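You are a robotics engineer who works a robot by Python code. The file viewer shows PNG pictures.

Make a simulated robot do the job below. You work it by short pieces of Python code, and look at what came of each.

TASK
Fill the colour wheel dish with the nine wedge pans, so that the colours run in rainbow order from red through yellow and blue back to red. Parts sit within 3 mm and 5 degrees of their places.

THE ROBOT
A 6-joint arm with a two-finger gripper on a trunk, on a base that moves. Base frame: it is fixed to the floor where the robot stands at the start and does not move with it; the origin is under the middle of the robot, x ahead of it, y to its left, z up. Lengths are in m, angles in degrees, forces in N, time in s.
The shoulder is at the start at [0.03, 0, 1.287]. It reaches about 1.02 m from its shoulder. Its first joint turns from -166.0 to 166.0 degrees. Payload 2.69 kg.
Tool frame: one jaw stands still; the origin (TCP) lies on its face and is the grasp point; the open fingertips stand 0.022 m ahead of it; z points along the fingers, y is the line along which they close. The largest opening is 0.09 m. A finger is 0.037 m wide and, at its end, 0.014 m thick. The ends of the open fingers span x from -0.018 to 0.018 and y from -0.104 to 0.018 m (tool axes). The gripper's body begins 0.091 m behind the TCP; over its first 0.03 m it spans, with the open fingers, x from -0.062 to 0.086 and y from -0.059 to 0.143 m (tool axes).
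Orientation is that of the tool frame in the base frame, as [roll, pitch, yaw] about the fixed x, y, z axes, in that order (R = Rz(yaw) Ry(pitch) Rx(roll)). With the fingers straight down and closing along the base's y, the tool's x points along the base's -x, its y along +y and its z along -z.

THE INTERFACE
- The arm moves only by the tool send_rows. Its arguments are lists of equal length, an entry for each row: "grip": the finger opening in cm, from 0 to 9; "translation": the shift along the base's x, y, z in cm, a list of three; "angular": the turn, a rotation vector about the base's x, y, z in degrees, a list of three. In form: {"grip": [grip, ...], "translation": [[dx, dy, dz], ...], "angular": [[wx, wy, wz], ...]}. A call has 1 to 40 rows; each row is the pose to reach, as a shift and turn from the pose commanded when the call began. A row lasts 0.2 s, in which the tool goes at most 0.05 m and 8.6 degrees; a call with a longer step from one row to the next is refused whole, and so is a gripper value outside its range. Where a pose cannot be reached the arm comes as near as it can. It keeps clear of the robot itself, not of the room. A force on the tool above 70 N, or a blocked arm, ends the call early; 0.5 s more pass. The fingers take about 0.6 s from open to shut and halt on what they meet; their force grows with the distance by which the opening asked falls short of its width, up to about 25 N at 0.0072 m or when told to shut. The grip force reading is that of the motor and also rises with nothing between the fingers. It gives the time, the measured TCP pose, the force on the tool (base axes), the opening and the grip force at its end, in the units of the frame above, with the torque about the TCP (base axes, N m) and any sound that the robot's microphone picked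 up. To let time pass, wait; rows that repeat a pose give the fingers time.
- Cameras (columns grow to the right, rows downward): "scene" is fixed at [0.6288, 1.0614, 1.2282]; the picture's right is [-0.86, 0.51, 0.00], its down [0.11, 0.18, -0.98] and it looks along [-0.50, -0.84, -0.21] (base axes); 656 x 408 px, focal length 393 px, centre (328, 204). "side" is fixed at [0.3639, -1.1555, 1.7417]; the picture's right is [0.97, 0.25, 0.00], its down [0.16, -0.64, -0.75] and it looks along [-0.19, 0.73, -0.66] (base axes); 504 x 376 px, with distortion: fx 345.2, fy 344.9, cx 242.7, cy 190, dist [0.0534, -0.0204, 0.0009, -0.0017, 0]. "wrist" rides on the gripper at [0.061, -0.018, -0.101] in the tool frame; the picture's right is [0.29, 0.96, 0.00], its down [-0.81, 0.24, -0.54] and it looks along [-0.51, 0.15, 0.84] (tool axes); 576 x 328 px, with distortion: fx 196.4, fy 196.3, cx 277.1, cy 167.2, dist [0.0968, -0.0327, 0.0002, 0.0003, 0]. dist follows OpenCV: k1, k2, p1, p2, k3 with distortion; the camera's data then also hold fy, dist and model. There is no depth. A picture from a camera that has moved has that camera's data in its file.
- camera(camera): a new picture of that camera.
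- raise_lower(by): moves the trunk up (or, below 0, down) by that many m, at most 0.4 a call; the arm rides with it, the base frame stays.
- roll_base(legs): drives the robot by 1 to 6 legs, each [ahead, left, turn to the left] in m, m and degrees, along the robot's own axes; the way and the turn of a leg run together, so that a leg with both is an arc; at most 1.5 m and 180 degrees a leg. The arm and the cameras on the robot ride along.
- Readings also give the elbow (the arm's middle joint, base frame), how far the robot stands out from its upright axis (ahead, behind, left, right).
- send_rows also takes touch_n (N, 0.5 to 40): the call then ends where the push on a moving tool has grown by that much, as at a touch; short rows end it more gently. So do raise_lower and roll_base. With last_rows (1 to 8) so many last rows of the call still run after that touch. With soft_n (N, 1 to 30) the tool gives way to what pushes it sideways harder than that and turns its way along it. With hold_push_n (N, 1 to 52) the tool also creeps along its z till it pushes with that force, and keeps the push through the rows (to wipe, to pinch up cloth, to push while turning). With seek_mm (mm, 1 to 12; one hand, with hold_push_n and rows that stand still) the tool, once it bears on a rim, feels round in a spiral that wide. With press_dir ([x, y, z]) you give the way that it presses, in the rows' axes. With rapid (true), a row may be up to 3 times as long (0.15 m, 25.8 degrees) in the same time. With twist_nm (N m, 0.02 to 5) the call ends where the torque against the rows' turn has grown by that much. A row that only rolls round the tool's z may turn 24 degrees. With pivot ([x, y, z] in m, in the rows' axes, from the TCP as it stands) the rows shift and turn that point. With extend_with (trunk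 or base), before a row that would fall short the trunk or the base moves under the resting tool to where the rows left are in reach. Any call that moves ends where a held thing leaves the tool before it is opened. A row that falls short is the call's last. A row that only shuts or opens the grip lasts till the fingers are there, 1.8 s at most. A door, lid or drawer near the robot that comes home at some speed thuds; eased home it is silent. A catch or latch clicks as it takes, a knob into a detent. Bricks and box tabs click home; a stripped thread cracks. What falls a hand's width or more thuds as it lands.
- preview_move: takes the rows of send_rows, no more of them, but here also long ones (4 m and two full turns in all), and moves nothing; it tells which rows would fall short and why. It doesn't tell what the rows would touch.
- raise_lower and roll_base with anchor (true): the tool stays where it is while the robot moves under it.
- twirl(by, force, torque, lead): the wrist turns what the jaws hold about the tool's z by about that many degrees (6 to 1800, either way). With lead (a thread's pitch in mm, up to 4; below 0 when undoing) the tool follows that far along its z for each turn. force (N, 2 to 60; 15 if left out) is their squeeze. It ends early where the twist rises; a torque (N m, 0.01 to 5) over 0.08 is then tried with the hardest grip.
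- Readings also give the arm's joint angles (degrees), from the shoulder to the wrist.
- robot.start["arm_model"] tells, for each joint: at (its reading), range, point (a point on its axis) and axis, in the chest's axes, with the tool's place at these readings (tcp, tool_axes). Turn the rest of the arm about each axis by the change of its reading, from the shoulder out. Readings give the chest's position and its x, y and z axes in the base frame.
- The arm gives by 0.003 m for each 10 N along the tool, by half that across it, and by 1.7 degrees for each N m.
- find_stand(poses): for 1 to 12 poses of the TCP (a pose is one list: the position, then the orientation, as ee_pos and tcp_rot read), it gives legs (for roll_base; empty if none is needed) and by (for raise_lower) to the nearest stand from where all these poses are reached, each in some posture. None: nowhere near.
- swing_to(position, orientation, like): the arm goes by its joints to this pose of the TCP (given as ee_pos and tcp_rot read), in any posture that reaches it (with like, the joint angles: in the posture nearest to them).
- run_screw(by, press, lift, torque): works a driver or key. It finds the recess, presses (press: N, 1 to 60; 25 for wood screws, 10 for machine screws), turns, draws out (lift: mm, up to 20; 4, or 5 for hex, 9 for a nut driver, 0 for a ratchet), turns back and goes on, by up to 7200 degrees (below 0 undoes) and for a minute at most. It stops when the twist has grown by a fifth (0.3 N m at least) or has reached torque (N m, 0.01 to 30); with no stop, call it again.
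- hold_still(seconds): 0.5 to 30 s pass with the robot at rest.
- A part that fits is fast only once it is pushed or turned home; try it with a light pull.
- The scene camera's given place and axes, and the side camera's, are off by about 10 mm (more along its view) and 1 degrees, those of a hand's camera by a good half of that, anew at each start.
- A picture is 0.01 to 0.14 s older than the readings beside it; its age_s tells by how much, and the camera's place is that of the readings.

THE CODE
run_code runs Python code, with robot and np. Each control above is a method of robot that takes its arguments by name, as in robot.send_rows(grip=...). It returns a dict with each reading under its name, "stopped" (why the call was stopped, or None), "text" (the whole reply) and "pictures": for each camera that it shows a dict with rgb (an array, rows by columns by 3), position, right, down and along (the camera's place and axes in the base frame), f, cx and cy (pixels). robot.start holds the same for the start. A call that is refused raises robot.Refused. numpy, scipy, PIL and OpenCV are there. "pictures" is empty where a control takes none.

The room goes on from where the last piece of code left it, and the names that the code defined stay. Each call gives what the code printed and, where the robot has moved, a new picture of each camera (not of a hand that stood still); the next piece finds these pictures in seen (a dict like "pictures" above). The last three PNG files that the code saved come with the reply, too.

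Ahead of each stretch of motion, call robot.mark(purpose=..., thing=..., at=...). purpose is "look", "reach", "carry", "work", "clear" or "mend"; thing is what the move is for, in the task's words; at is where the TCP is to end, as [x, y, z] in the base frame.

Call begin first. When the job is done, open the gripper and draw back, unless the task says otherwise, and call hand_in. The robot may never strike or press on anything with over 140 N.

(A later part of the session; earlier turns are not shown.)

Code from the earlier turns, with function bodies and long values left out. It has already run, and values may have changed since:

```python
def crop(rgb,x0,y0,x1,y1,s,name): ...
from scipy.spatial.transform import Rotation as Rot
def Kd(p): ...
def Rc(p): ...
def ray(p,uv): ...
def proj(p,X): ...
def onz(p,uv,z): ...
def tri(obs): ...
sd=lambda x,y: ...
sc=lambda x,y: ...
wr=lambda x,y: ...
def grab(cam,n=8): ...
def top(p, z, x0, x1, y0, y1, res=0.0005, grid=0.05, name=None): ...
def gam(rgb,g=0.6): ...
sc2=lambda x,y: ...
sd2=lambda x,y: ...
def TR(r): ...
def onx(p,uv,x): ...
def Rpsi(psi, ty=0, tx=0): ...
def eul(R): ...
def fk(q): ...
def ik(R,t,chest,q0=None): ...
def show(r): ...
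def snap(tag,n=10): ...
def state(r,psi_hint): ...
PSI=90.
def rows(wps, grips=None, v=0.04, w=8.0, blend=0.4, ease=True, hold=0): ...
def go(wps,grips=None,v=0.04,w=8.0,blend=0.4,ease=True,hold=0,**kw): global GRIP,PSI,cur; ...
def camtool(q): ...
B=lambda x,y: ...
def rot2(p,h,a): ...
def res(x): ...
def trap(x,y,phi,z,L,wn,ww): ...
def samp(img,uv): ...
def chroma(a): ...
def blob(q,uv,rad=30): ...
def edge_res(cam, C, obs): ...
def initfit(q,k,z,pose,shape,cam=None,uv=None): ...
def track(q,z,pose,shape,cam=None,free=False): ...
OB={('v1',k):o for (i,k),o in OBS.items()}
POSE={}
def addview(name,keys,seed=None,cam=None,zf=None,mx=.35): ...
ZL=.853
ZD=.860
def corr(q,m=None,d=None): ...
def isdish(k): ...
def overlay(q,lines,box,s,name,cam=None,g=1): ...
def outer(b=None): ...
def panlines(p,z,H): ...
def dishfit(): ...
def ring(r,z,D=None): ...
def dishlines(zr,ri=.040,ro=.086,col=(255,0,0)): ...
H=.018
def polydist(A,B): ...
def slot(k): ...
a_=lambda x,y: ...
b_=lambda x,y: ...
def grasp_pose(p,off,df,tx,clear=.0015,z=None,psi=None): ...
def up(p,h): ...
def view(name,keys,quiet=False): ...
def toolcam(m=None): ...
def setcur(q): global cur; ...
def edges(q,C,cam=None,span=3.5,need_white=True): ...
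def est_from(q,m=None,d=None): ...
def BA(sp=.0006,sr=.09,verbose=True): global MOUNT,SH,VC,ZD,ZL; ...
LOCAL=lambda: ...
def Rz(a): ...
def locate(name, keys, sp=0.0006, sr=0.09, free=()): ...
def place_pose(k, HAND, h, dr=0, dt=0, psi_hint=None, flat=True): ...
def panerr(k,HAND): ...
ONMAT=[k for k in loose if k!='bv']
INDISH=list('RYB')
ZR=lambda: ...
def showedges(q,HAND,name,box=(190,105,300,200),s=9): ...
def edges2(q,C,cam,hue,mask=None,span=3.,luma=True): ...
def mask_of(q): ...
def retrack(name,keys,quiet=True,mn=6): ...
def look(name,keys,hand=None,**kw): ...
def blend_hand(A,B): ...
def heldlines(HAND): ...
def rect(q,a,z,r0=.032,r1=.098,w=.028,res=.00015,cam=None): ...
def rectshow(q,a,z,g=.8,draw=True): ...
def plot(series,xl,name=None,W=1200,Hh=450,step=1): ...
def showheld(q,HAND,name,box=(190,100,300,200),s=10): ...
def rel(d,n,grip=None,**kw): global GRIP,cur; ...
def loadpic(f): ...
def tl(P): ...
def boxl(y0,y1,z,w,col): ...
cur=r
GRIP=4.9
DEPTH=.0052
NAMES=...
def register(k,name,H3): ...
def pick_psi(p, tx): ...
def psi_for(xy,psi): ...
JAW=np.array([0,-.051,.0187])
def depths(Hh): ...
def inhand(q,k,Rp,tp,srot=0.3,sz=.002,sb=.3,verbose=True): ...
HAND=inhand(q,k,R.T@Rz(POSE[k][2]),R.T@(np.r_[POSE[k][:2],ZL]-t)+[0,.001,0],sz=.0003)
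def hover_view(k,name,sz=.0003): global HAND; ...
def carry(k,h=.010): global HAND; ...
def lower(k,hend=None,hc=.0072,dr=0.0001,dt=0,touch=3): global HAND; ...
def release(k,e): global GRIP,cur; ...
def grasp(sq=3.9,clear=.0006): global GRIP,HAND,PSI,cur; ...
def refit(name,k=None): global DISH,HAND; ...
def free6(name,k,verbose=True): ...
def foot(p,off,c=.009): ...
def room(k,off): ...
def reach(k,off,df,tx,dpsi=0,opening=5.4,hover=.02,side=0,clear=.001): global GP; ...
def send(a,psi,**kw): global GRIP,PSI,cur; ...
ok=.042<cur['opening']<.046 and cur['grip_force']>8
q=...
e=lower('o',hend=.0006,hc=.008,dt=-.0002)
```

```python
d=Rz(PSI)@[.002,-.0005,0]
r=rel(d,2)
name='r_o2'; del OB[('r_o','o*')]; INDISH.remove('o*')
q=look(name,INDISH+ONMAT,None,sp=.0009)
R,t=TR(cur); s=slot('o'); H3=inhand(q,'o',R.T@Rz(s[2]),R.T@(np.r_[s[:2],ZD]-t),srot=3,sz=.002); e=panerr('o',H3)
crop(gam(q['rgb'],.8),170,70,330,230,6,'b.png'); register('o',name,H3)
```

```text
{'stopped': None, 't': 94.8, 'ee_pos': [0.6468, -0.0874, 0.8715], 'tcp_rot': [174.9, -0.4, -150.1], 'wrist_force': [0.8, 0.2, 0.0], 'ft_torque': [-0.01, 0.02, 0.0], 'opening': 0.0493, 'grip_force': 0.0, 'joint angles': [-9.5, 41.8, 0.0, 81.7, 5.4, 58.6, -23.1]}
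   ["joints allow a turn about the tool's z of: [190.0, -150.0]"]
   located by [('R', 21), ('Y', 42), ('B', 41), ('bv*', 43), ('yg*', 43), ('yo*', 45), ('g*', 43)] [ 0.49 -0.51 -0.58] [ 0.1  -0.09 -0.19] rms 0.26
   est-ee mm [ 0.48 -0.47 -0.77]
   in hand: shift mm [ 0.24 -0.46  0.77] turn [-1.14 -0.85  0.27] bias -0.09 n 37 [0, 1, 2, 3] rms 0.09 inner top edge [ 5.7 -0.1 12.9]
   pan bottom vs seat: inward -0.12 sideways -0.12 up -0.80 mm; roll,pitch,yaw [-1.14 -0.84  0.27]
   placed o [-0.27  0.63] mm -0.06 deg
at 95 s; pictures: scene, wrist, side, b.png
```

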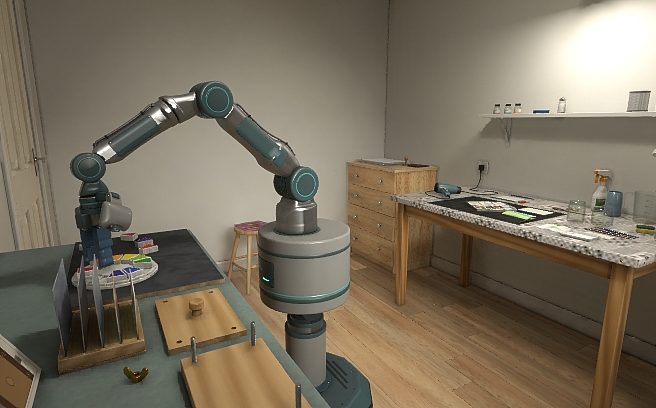

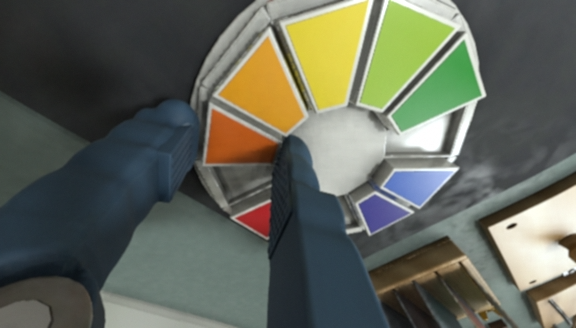

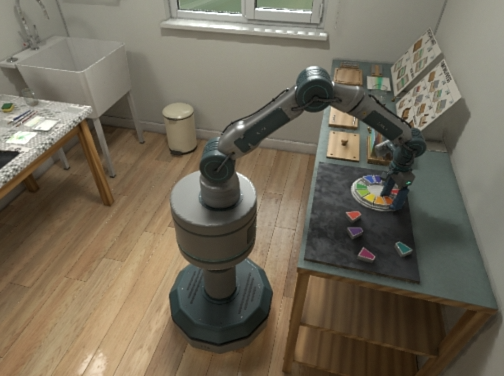

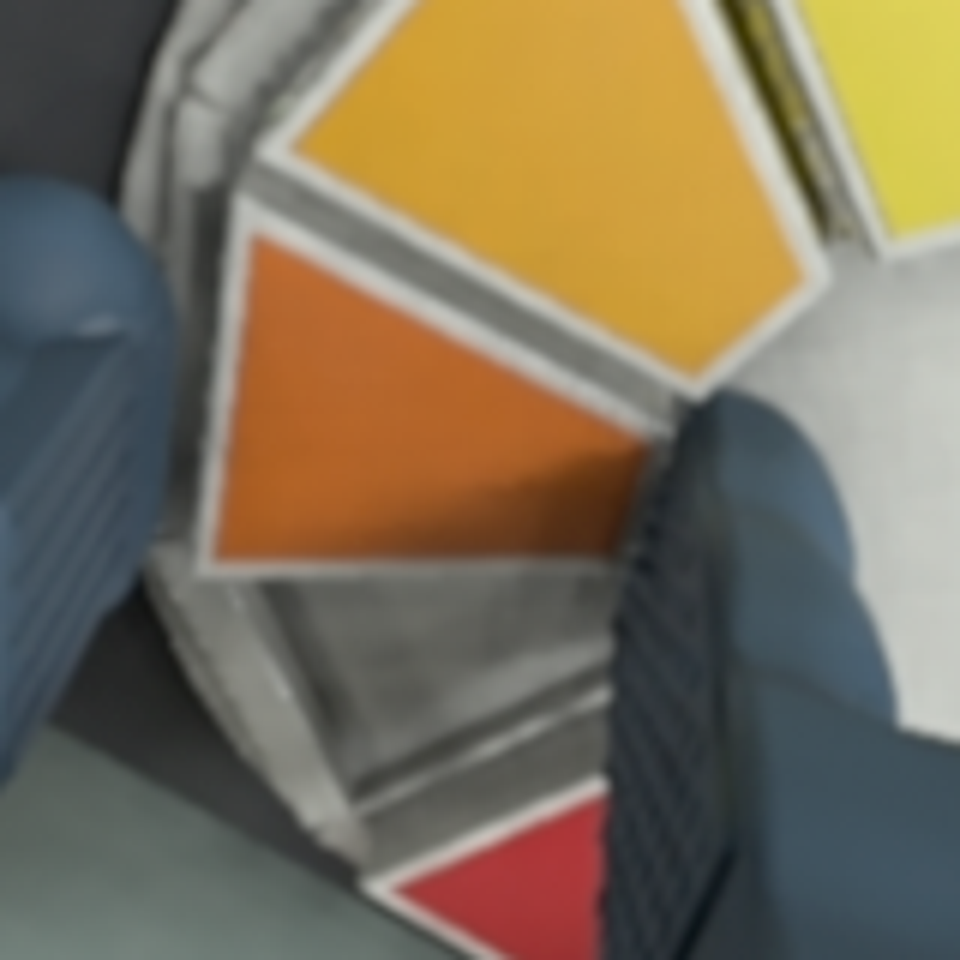

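```python
q=reach('bg',0,.0043,-14,opening=5.4,hover=.018,side=-.0005)
if q is not None: BA(verbose=False); DISH=dishfit(); setcur(q); print(POSE['bg'])
```

```text
room bg []
every row is in reach 11 joints [ 12.  51.   0.  66.   9.  74. -55.]
{'stopped': None, 't': 98.0, 'ee_pos': [0.6714, -0.308, 0.8849], 'tcp_rot': [165.8, 0.1, -140.3], 'wrist_force': [0.5, 0.2, -0.2], 'ft_torque': [0.04, -0.03, 0.01], 'opening': 0.0527, 'grip_force': 0.0, 'joint angles': [11.9, 49.2, 0.0, 65.9, 9.1, 75.8, -54.5]}
   ["joints allow a turn about the tool's z of: [220.0, -110.0]"]
   located by [('R', 6), ('bv*', 9), ('yo*', 12), ('o*', 24), ('v', 37), ('ro', 38), ('bg', 42)] [ 0.83 -0.61 -0.69] [-0.04 -0.13 -0.02] rms 0.18
   est-ee mm [ 1.24 -0.87  1.52]
   p_bg bg [-0.01  0.01 -0.14] 42 [0, 1, 2, 3] 0.1
mount mm [2.31 0.18 4.19] +- [0.15 0.14 0.19] deg [ 0.07 -0.43 -0.18] ZL,ZD 0.8502 0.8584 SH [40.243  14.0465 35.6883]
dish [ 0.6219 -0.0543 -0.2812  0.0626] [-0.   -0.06  0.01  0.05  0.03  0.   -0.05  0.03 -0.01]
   est-ee mm [ 1.06 -0.79  1.6 ]
[  0.6857  -0.324  129.1987]
at 98 s; pictures: scene, wrist, side, a.png
```

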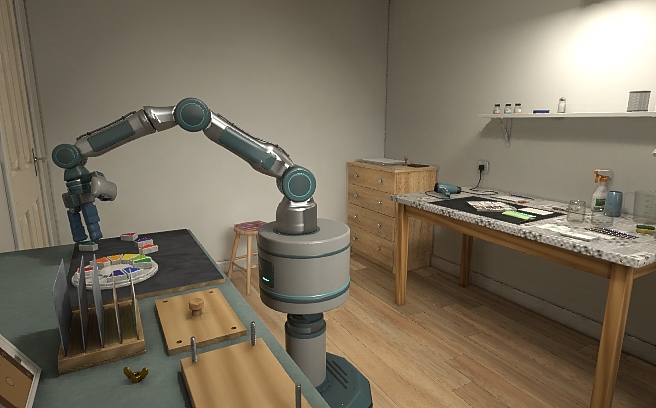

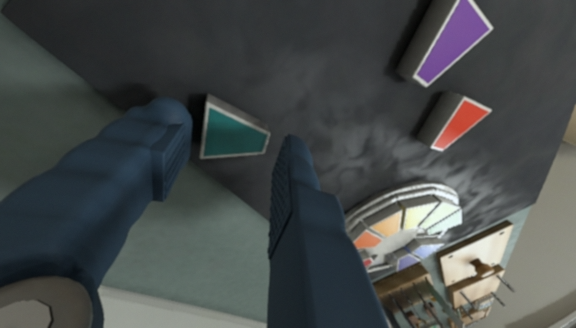

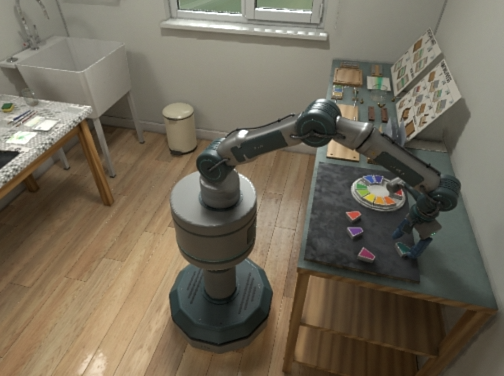

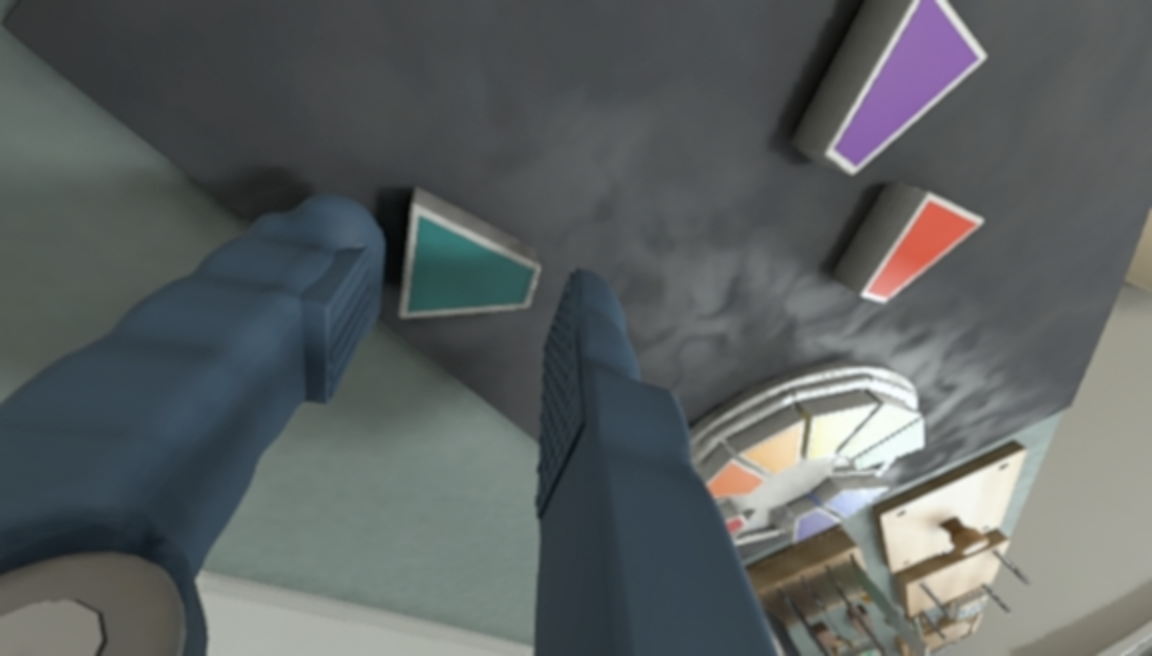

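```python
def descend(clear=.0006):
    k=GP['k']; gp=grasp_pose(POSE[k],GP['off'],GP['df'],GP['tx'],clear=clear,psi=psi_for(POSE[k],POSE[k][2])+GP['dpsi'])
    send(rows([gp],[5.0],v=.008,w=3),gp[3])
    q=look('d_'+k,INDISH+ONMAT,None,sp=.0008); R,t=TR(cur)
    Hh=(R.T@Rz(POSE[k][2]),R.T@(np.r_[POSE[k][:2],ZL]-t)); print('   inner top edge',((Hh[1]+Hh[0]@[outer()[0]/2,0,0])*1e3).round(1)); df,dm=depths(Hh)
    return df
def close(dz=0,sq=3.85):
    global HAND
    k=GP['k']; z=[0,0,float(dz*100)]
    g=([GRIP] if dz else [])+[4.5,sq,sq]
    R,t=TR(cur); Hg=(R.T@Rz(POSE[k][2]),R.T@(np.r_[POSE[k][:2],ZL]-t)+[0,.001,0])
    send(dict(grip=g,translation=[z]*len(g),angular=[[0,0,0]]*len(g)),PSI)
    ONMAT.remove(k)
    q=look('g_'+k,INDISH+ONMAT,Hg,sp=.0008)
    R,t=TR(cur); HAND=inhand(q,k,R.T@Rz(POSE[k][2]),R.T@(np.r_[POSE[k][:2],ZL]-t+Rz(POSE[k][2])@[.001,0,0]),srot=1,sz=.0005)
    print('   pan now at',((R@HAND[1]+t-np.r_[POSE[k][:2],ZL])*1e3).round(2),Rot.from_matrix(Rz(-POSE[k][2])@R@HAND[0]).as_euler('xyz',degrees=True).round(2))
    depths(HAND); showheld(q,HAND,'c.png',box=(170,90,320,210),s=7); return q
df=descend()
q=close(dz=(df-.0042) if abs(df-.0042)>.0007 else 0)
```

```text
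{'stopped': None, 't': 99.2, 'ee_pos': [0.6751, -0.3098, 0.8674], 'tcp_rot': [165.7, 0.0, -140.9], 'wrist_force': [-0.9, -0.3, -0.4], 'ft_torque': [-0.02, 0.0, -0.02], 'opening': 0.0502, 'grip_force': 0.1, 'joint angles': [12.0, 50.9, 0.0, 65.6, 9.3, 74.6, -54.4]}
   ["joints allow a turn about the tool's z of: [220.0, -110.0]"]
   located by [('R', 12), ('bv*', 8), ('yo*', 13), ('o*', 28), ('v', 33), ('ro', 38), ('bg', 43)] [0.84 0.45 1.  ] [-0.09 -0.1   0.  ] rms 0.19
   est-ee mm [0.75 1.04 0.76]
   inner top edge [ 2.1 -0.2 18.5]
   tip depth under the pan top: fixed 3.4 moving 12.6 mm
{'stopped': None, 't': 100.5, 'ee_pos': [0.6751, -0.3083, 0.8659], 'tcp_rot': [166.3, -0.4, -141.0], 'wrist_force': [0.8, -0.2, 0.9], 'ft_torque': [0.01, 0.01, 0.02], 'opening': 0.0442, 'grip_force': 17.1, 'joint angles': [11.8, 50.9, 0.0, 65.8, 8.8, 74.2, -53.9]}
   ['mean force: [0.07, -0.29, 0.75]', "joints allow a turn about the tool's z of: [220.0, -110.0]"]
   located by [('R', 14), ('bv*', 8), ('yo*', 13), ('o*', 27), ('v', 34), ('ro', 38)] [ 1.05 -0.27 -0.26] [ 0.08 -0.01 -0.13] rms 0.19
   est-ee mm [ 0.69 -0.65  0.1 ]
   in hand: shift mm [-0.22 -0.47 -0.17] turn [ 0.13  0.16 -0.11] bias -0.13 n 36 [1, 2, 3] rms 0.12 inner top edge [ 1.5  1.  16.5]
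   pan now at [-0.15  0.53  0.05] [ 0.13  0.16 -0.11]
   tip depth under the pan top: fixed 5.5 moving 14.7 mm
at 101 s; pictures: scene, wrist, side, c.png
```

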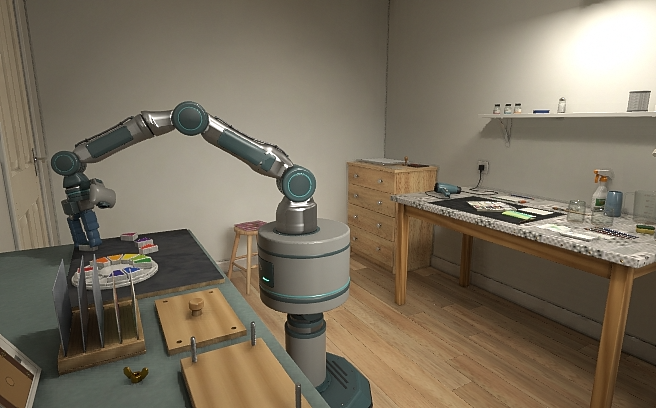

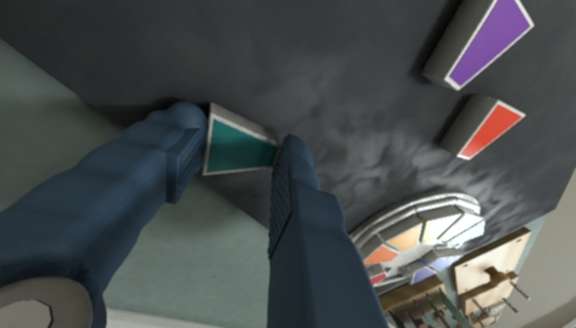

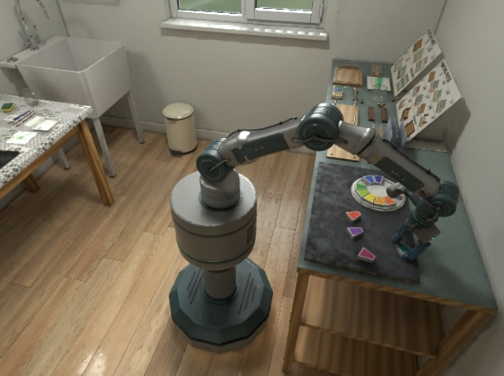

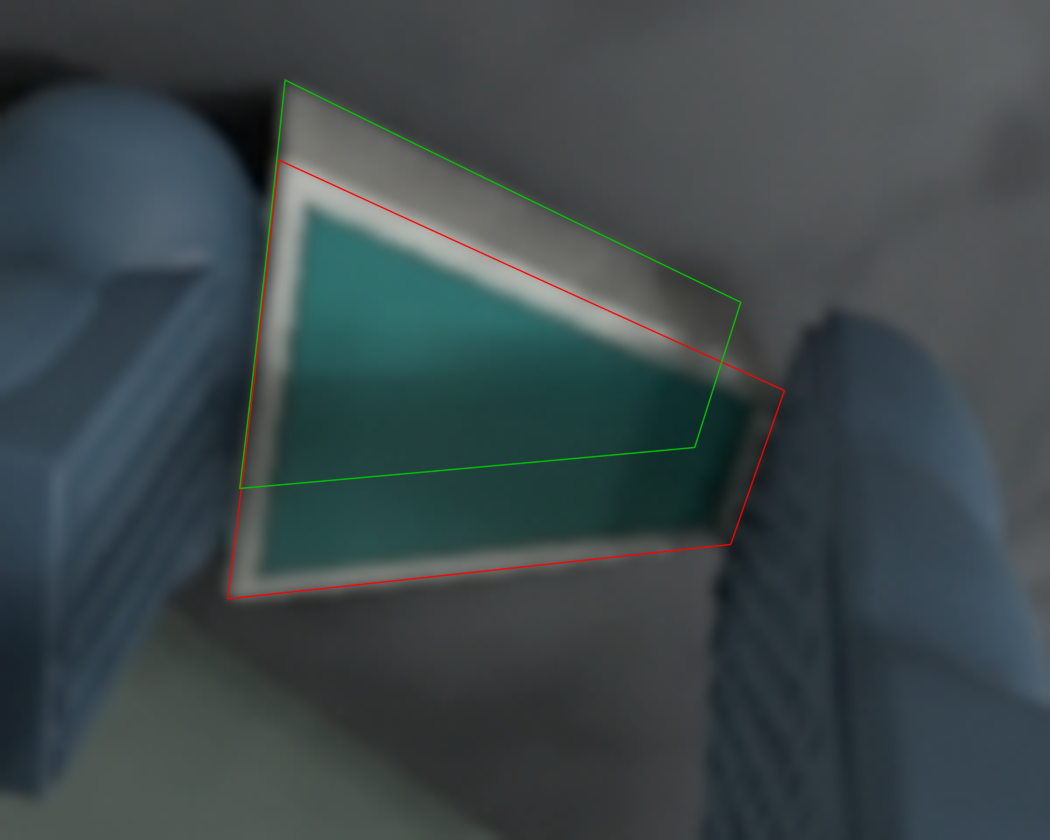

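```python
def place_pose(k,HAND,h,dr=.0003,dt=0,psi_hint=None,pitch=0):
    s=slot(k); Rw=Rz(s[2])@Rot.from_euler('y',-pitch,degrees=True).as_matrix(); bw=np.r_[s[:2],ZD-H+h]+Rz(s[2])@[dr,dt,0]
    R=Rw@HAND[0].T; t=bw-R@(HAND[1]-HAND[0]@[0,0,H])
    return state(dict(ee_pos=t,tcp_rot=eul(R)),s[2] if psi_hint is None else psi_hint)
def carry(k,h=.010,pitch=0):
    global HAND
    s=slot(k); pp=place_pose(k,HAND,h,psi_hint=psi_for(s,s[2]),pitch=pitch)
    robot.mark(purpose='carry',thing=NAMES[k]+' wedge pan',at=[float(x) for x in up(pp,-h+(.004 if pitch else .001))[:3]])
    s0=state(cur,PSI); wps=[up(s0,.05),up(pp,.046-h),pp]
    a=rows(wps); pv=robot.preview_move(**a)['text']; print(pv,len(a['grip']),'joints',ik(Rpsi(*pp[3:]),pp[:3],np.array(cur['chest position']))[0].round(0))
    if 'every row is in reach' not in pv: return None
    go(wps)
    q,HAND=hover_view(k,'h_'+k); return q
q=carry('bg',h=.011,pitch=3)
if q is not None:
    refit('h_bg','bg'); inhand(q,'bg',*HAND,srot=3,sz=.001)
```

```text
every row is in reach 24 joints [-23.  29.  -0. 104. -22.  38. 160.]
{'stopped': None, 't': 106.4, 'ee_pos': [0.5808, -0.0322, 0.8868], 'tcp_rot': [163.1, 0.1, 60.0], 'wrist_force': [0.5, 0.1, 0.1], 'ft_torque': [0.0, 0.02, -0.01], 'opening': 0.0442, 'grip_force': 16.8, 'joint angles': [-23.4, 29.1, 0.0, 104.1, -22.1, 38.4, 160.0]}
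   ["joints allow a turn about the tool's z of: [10.0, -330.0]"]
   state [  0.5808  -0.0322   0.8868 -29.9696  -0.1045 -16.9   ] rows 24
   located by [('R', 42), ('B', 44), ('bv*', 44), ('yg*', 23), ('g*', 25), ('o*', 38), ('ro', 19)] [0.6  1.63 0.14] [ 0.15  0.01 -0.05] rms 0.18
   est-ee mm [-0.85  0.47 -0.68]
   in hand: shift mm [-0.02 -0.02  0.04] turn [-0.1   0.17 -0.02] bias -0.03 n 43 [0, 1, 2, 3] rms 0.15 inner top edge [ 1.5  0.9 16.7]
   pan bottom vs seat: inward -0.80 sideways -0.23 up 10.98 mm; roll,pitch,yaw [-0.15 -2.7   0.27]
mount mm [2.27 0.17 4.23] +- [0.14 0.14 0.18] deg [ 0.08 -0.43 -0.16] ZL,ZD 0.8502 0.8584 SH [40.2165 14.0305 35.6772]
   h_bg R [ 0.04  0.01 -0.26] 42 [0, 1, 2, 3] 0.16
   h_bg B [ 0.01 -0.03 -0.01] 44 [0, 1, 2, 3] 0.09
   h_bg bv* [-0.   -0.02 -0.03] 44 [0, 1, 2, 3] 0.09
   h_bg yg* [-0.02 -0.01 -0.04] 23 [1, 2, 3] 0.09
   h_bg g* [-0.13  0.25  0.03] 25 [0, 1, 2] 0.09
   h_bg o* [ 0.26 -0.05  0.25] 38 [0, 1, 2, 3] 0.1
dish [ 0.6218 -0.0545 -0.2839  0.0625] [-0.   -0.06  0.    0.05  0.03  0.   -0.05  0.03 -0.02]
   est-ee mm [-0.9   0.22 -0.71]
   in hand: shift mm [ 0.   -0.05  0.01] turn [-0.05  0.11 -0.04] bias -0.03 n 43 [0, 1, 2, 3] rms 0.15 inner top edge [ 1.5  0.9 16.7]
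   pan bottom vs seat: inward -0.83 sideways -0.27 up 10.95 mm; roll,pitch,yaw [-0.19 -2.61  0.27]
   in hand: shift mm [ 0.07  0.02 -0.13] turn [ 0.09  0.41 -0.14] bias -0.03 n 43 [0, 1, 2, 3] rms 0.15 inner top edge [ 1.5  0.9 16.7]
at 106 s; pictures: scene, wrist, side, a.png
```

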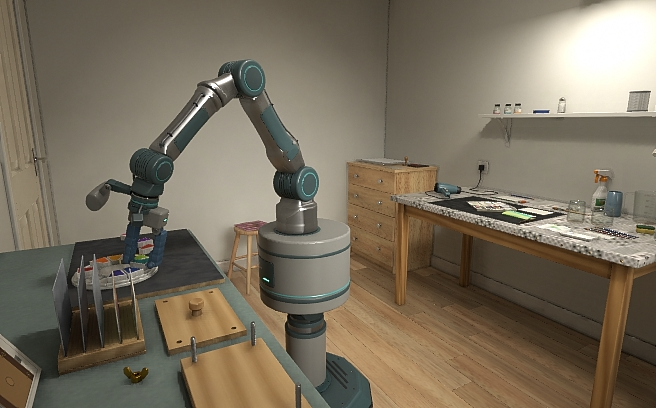

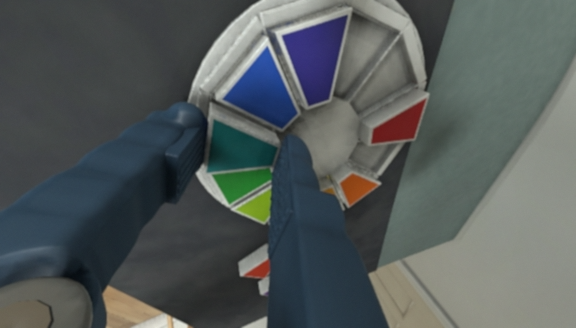

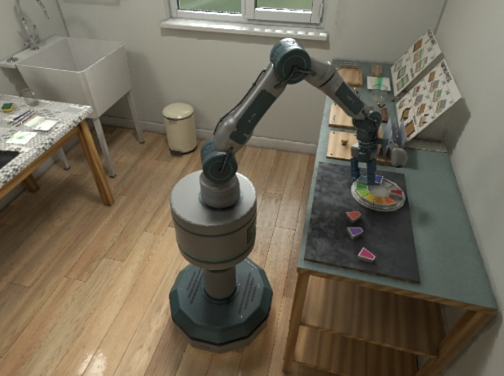

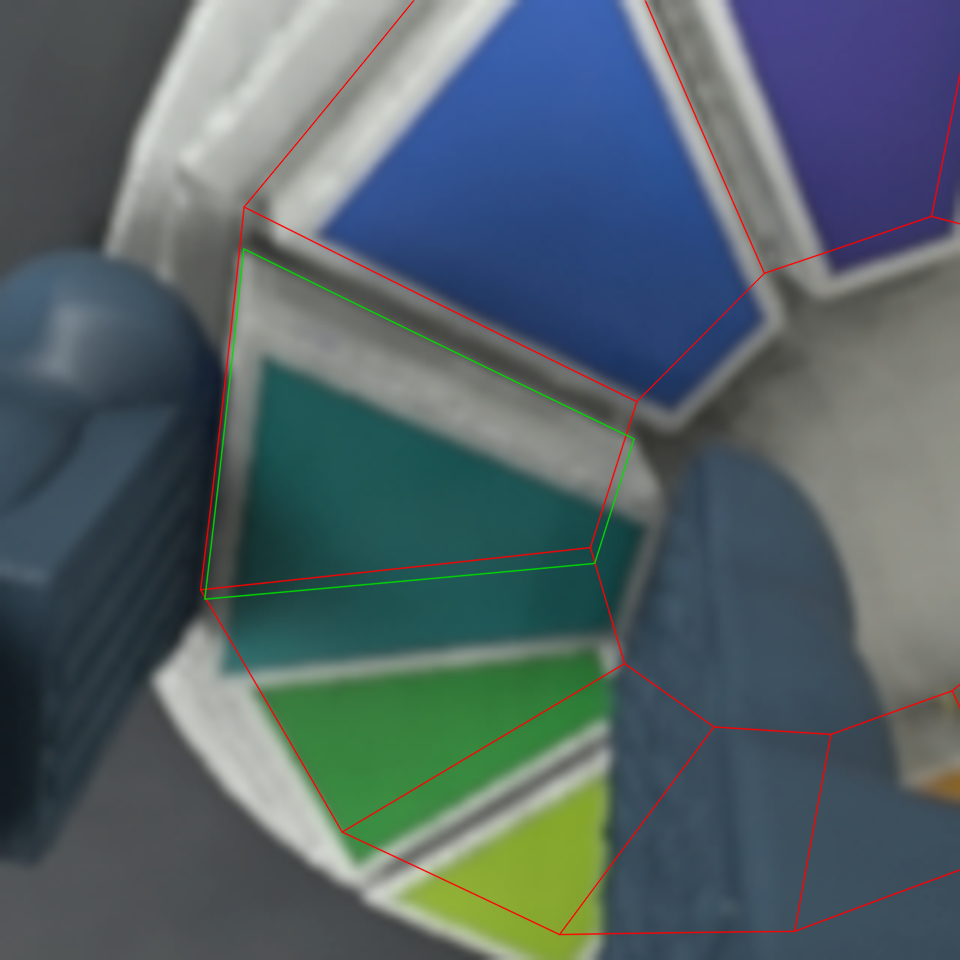

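```python
def tipgap():
    R,t=TR(cur); a=((t+R@[0,.001,.022])[2]-ZD)*1e3; b=((t+R@JAW)[2]-(ZD-H+DEPTH))*1e3
    O=(trap(0,0,0,-H,*outer())@HAND[0].T+HAND[1])@R.T+t
    print('   fixed tip over neighbours %.1f, moving jaw over rim %.1f, bottom corners over floor'%(a,b),((O[:,2]-(ZD-H))*1e3).round(1))
tipgap()
e=lower('bg',hend=.0041,hc=.0085,dr=.0001,touch=2.5); tipgap()
```

```text
fixed tip over neighbours 6.9, moving jaw over rim 7.7, bottom corners over floor [11.9 12.  10.   9.9]
   tip depth under the pan top: fixed 5.4 moving 14.8 mm
{'stopped': None, 't': 107.7, 'ee_pos': [0.58, -0.0318, 0.8801], 'tcp_rot': [163.0, -0.2, 59.9], 'wrist_force': [1.6, -1.5, 1.9], 'ft_torque': [0.0, -0.01, -0.01], 'opening': 0.0442, 'grip_force': 17.8, 'joint angles': [-23.5, 29.7, 0.0, 104.3, -22.5, 37.7, 160.6]}
   ["joints allow a turn about the tool's z of: [10.0, -330.0]"]
   state [  0.58    -0.0318   0.8801 -30.1611   0.2091 -16.9999] rows 5
   located by [('R', 42), ('B', 45), ('bv*', 44), ('yg*', 21), ('g*', 35), ('o*', 38), ('ro', 17)] [ 1.03 -0.86  0.2 ] [ 0.02  0.05 -0.02] rms 0.15
   est-ee mm [ 0.11 -0.03 -0.3 ]
   in hand: shift mm [-0.01 -0.01  0.  ] turn [-0.02  0.04 -0.07] bias -0.04 n 43 [0, 1, 2, 3] rms 0.12 inner top edge [ 1.5  0.9 16.7]
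   pan bottom vs seat: inward -0.75 sideways -0.05 up 4.64 mm; roll,pitch,yaw [-0.21 -2.57  0.17]
   fixed tip over neighbours 0.6, moving jaw over rim 1.4, bottom corners over floor [5.6 5.7 3.7 3.6]
at 108 s; pictures: scene, wrist, side, a.png
```

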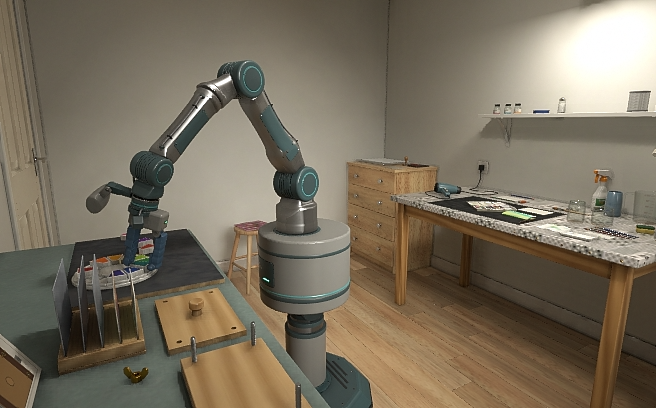

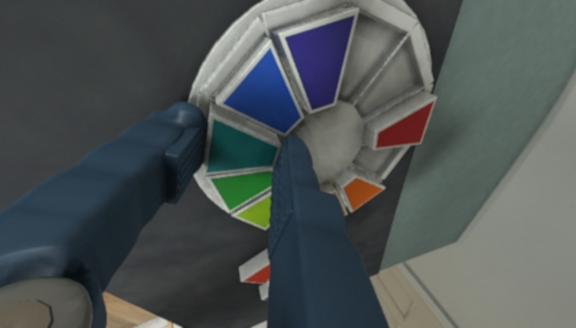

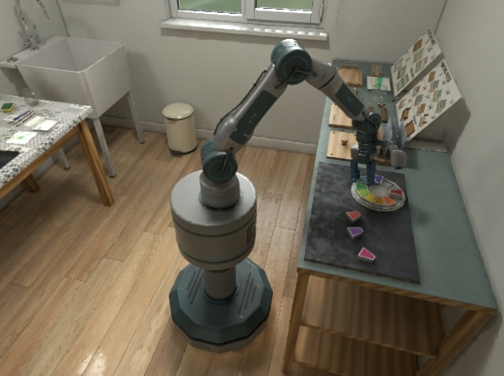

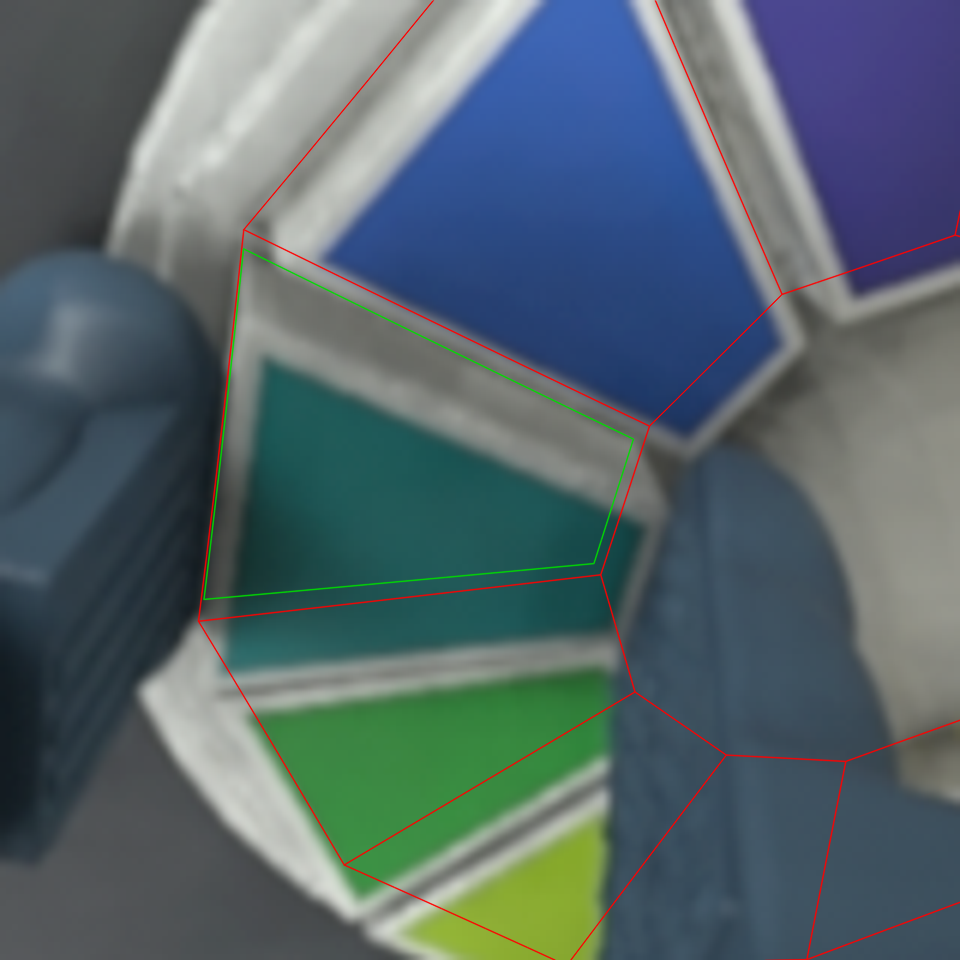

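```python
r=rel(Rz(PSI)@[.0013,0,0],2)
name='l_bg2'; q,HAND=hover_view('bg',name); tipgap()
for key in [x for x in OB if x[0]==name]: del OB[key]
```

```text
{'stopped': None, 't': 108.4, 'ee_pos': [0.583, -0.0327, 0.8794], 'tcp_rot': [163.1, 0.0, 60.0], 'wrist_force': [0.3, 0.8, -1.2], 'ft_torque': [0.05, 0.03, -0.01], 'opening': 0.0442, 'grip_force': 16.8, 'joint angles': [-23.3, 29.8, 0.0, 104.2, -22.4, 37.6, 160.3]}
   ["joints allow a turn about the tool's z of: [10.0, -330.0]"]
   located by [('R', 42), ('B', 42), ('bv*', 44), ('yg*', 21), ('g*', 35), ('o*', 38), ('ro', 16)] [-0.01  2.21  0.26] [0.08 0.11 0.01] rms 0.16
   est-ee mm [-2.26  0.63 -0.34]
   in hand: shift mm [ 0.02  0.02 -0.  ] turn [-0.02  0.04  0.02] bias -0.02 n 43 [0, 1, 2, 3] rms 0.14 inner top edge [ 1.5  0.9 16.7]
   pan bottom vs seat: inward -0.09 sideways 0.07 up 3.92 mm; roll,pitch,yaw [-0.25 -2.51  0.2 ]
   fixed tip over neighbours -0.1, moving jaw over rim 0.7, bottom corners over floor [4.9 4.9 3.  2.9]
at 108 s; pictures: scene, wrist, side, a.png
```

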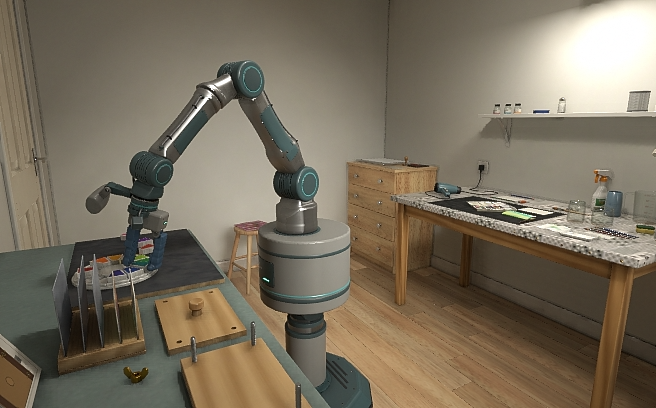

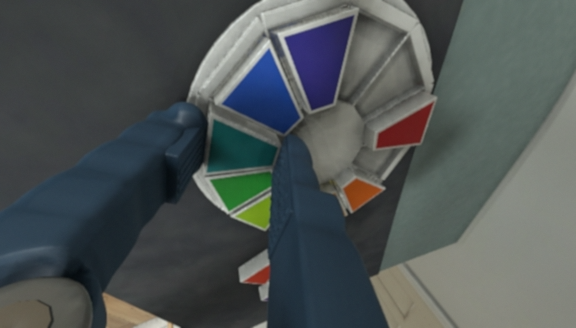

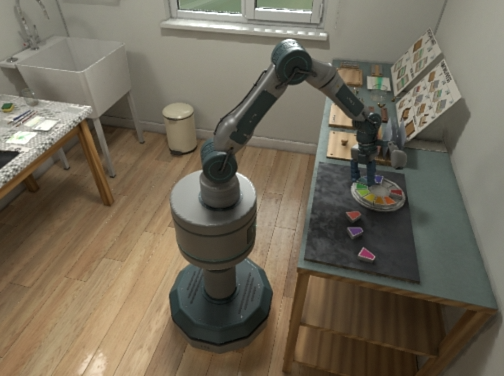

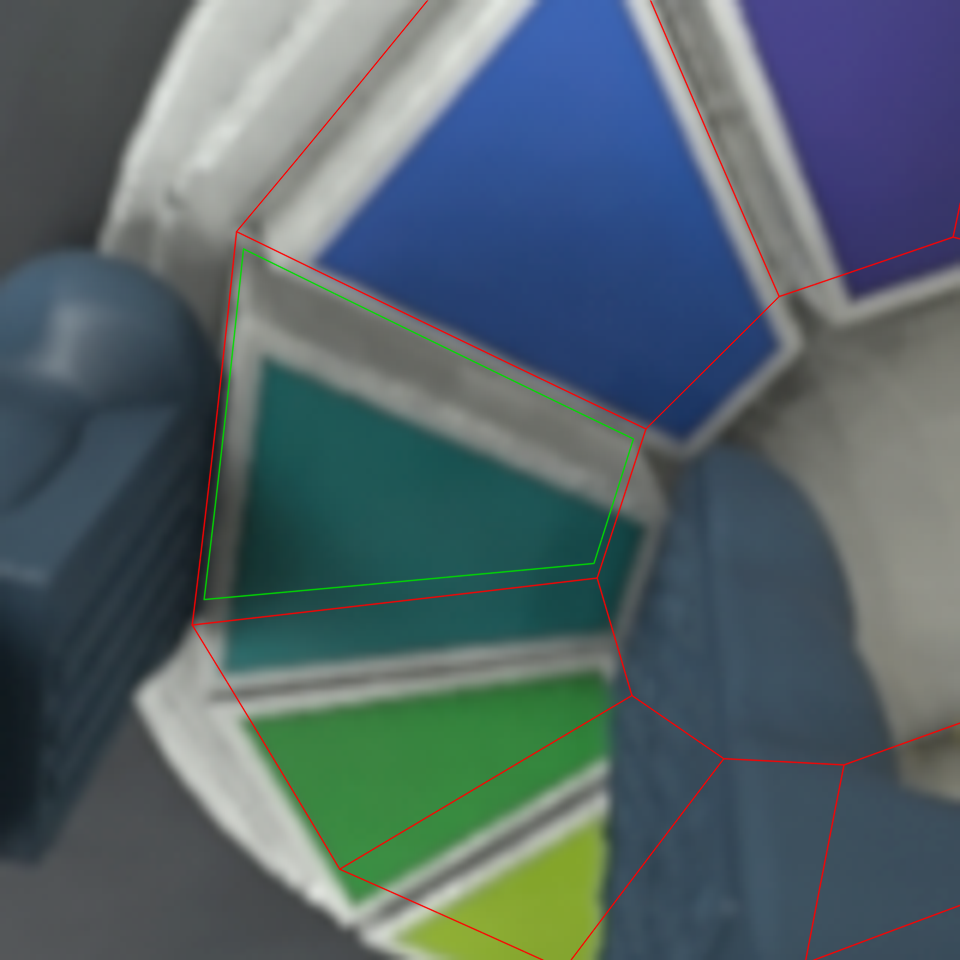

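```python
def release(k,e=None,back=.0012,rise=.0008):
    global cur,GRIP
    robot.mark(purpose='clear',thing=NAMES[k]+' wedge pan',at=[float(x) for x in np.array(cur['ee_pos'])+[0,0,.04]])
    d=[float(x) for x in Rz(PSI)@[back,0,rise]*100]
    send(dict(grip=[4.4,4.9,4.9],translation=[[0,0,0],[0,0,0],d],angular=[[0,0,0]]*3),PSI)
    name='r_'+k; q=look(name,INDISH+ONMAT,HAND,sp=.0009)
    R,t=TR(cur); s=slot(k); H3=inhand(q,k,R.T@Rz(s[2]),R.T@(np.r_[s[:2],ZD]-t),srot=3,sz=.002); e=panerr(k,H3)
    crop(gam(q['rgb'],.8),170,70,330,230,6,'b.png')
    register(k,name,H3); return e
e=release('bg')
```

```text
{'stopped': None, 't': 109.5, 'ee_pos': [0.5826, -0.0338, 0.8793], 'tcp_rot': [162.8, 0.0, 60.0], 'wrist_force': [0.4, 0.2, 0.6], 'ft_torque': [-0.02, -0.01, 0.02], 'opening': 0.0488, 'grip_force': 0.0, 'joint angles': [-23.4, 29.8, 0.0, 104.3, -23.0, 37.6, 160.9]}
   ["joints allow a turn about the tool's z of: [10.0, -330.0]"]
   located by [('R', 42), ('B', 43), ('bv*', 44), ('yg*', 22), ('g*', 35), ('o*', 38), ('ro', 18)] [-0.03  1.14  0.17] [0.02 0.05 0.  ] rms 0.16
   est-ee mm [-1.44  1.02 -0.41]
   in hand: shift mm [ 0.19  0.3  -0.21] turn [ 0.71 -0.04  0.05] bias 0.06 n 43 [0, 1, 2, 3] rms 0.09 inner top edge [ 1.9 -0.1 21.1]
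   pan bottom vs seat: inward 0.24 sideways 0.41 up 0.29 mm; roll,pitch,yaw [ 0.71 -0.04  0.05]
   placed bg [0.28 0.04] mm -0.0 deg
at 110 s; pictures: scene, wrist, side, b.png
```

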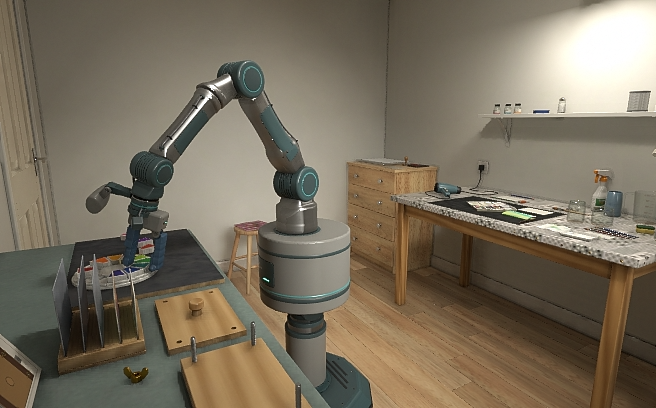

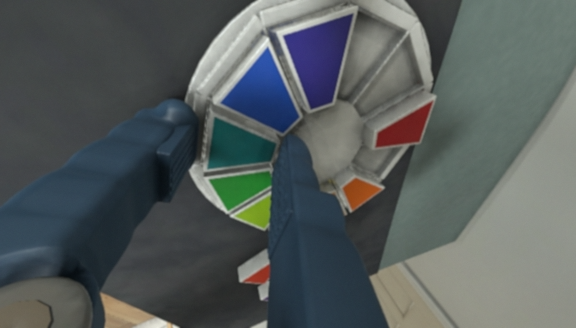

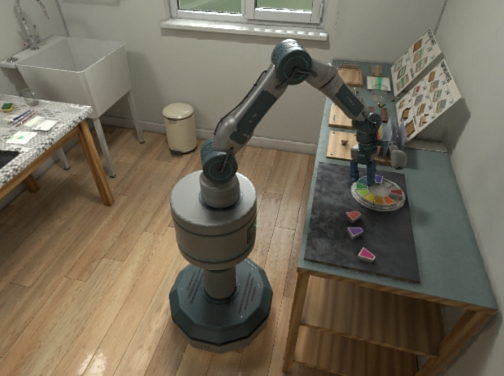

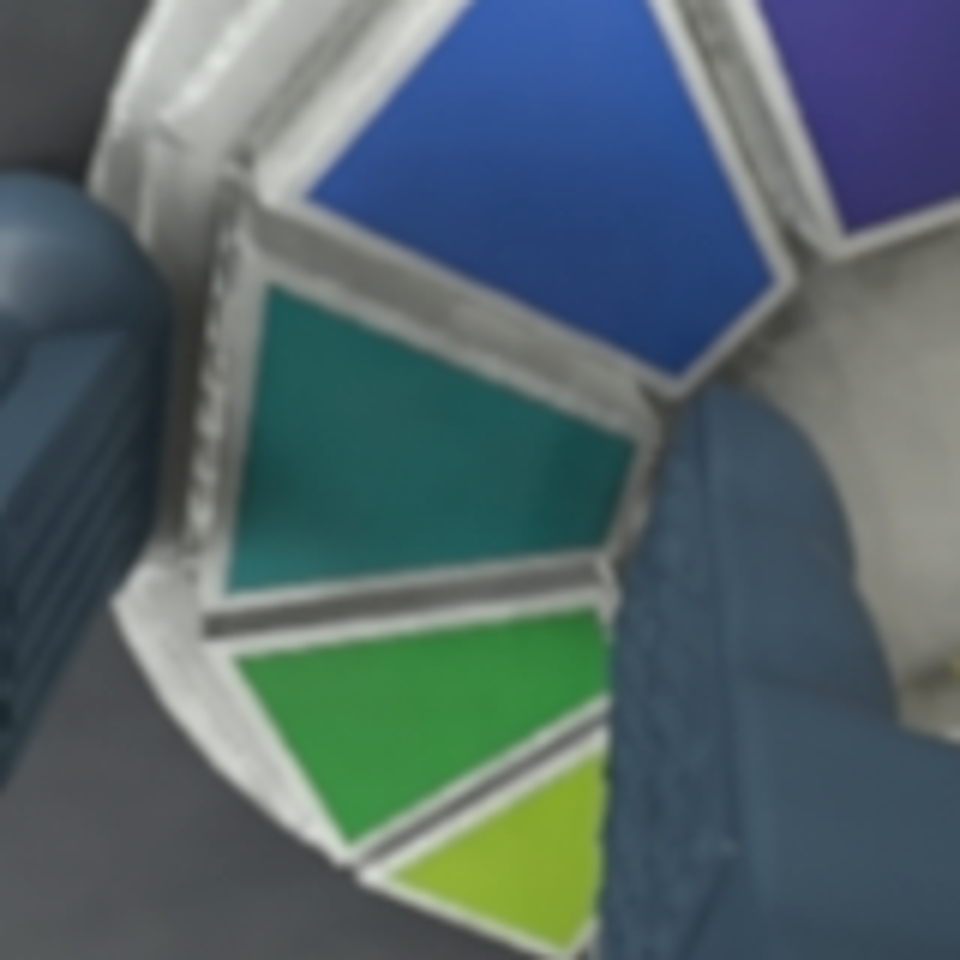

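```python
q=reach('v',.0055,.0112,-5)
if q is not None: BA(verbose=False); DISH=dishfit(); setcur(q); print(POSE['v'])
```

```text
room v []
every row is in reach 12 joints [  8.  29.   0. 109.   5.  39.  49.]
{'stopped': None, 't': 112.3, 'ee_pos': [0.5593, -0.2726, 0.8812], 'tcp_rot': [174.9, -0.1, 118.6], 'wrist_force': [0.3, -0.1, 0.0], 'ft_torque': [0.0, -0.02, 0.0], 'opening': 0.0536, 'grip_force': 0.0, 'joint angles': [8.1, 26.6, 0.0, 107.9, 4.7, 41.4, 49.9]}
   ["joints allow a turn about the tool's z of: [120.0, -220.0]"]
   located by [('yo*', 27), ('o*', 18), ('v', 42), ('m', 41), ('ro', 42)] [-0.51 -0.9   0.92] [ 0.2  -0.06  0.17] rms 0.19
   est-ee mm [-1.26 -0.56 -0.57]
   p_v v [-0.04  0.04 -0.01] 42 [0, 1, 2, 3] 0.16
mount mm [2.24 0.11 4.26] +- [0.14 0.13 0.18] deg [ 0.08 -0.42 -0.16] ZL,ZD 0.8502 0.8584 SH [40.2065 14.0285 35.6641]
dish [ 0.6217 -0.0546 -0.2718  0.0625] [-0.   -0.06  0.    0.05  0.03  0.   -0.05  0.03 -0.02]
   est-ee mm [-1.19 -0.51 -0.57]
[ 0.54   -0.2864 28.9551]
at 112 s; pictures: scene, wrist, side, a.png
```

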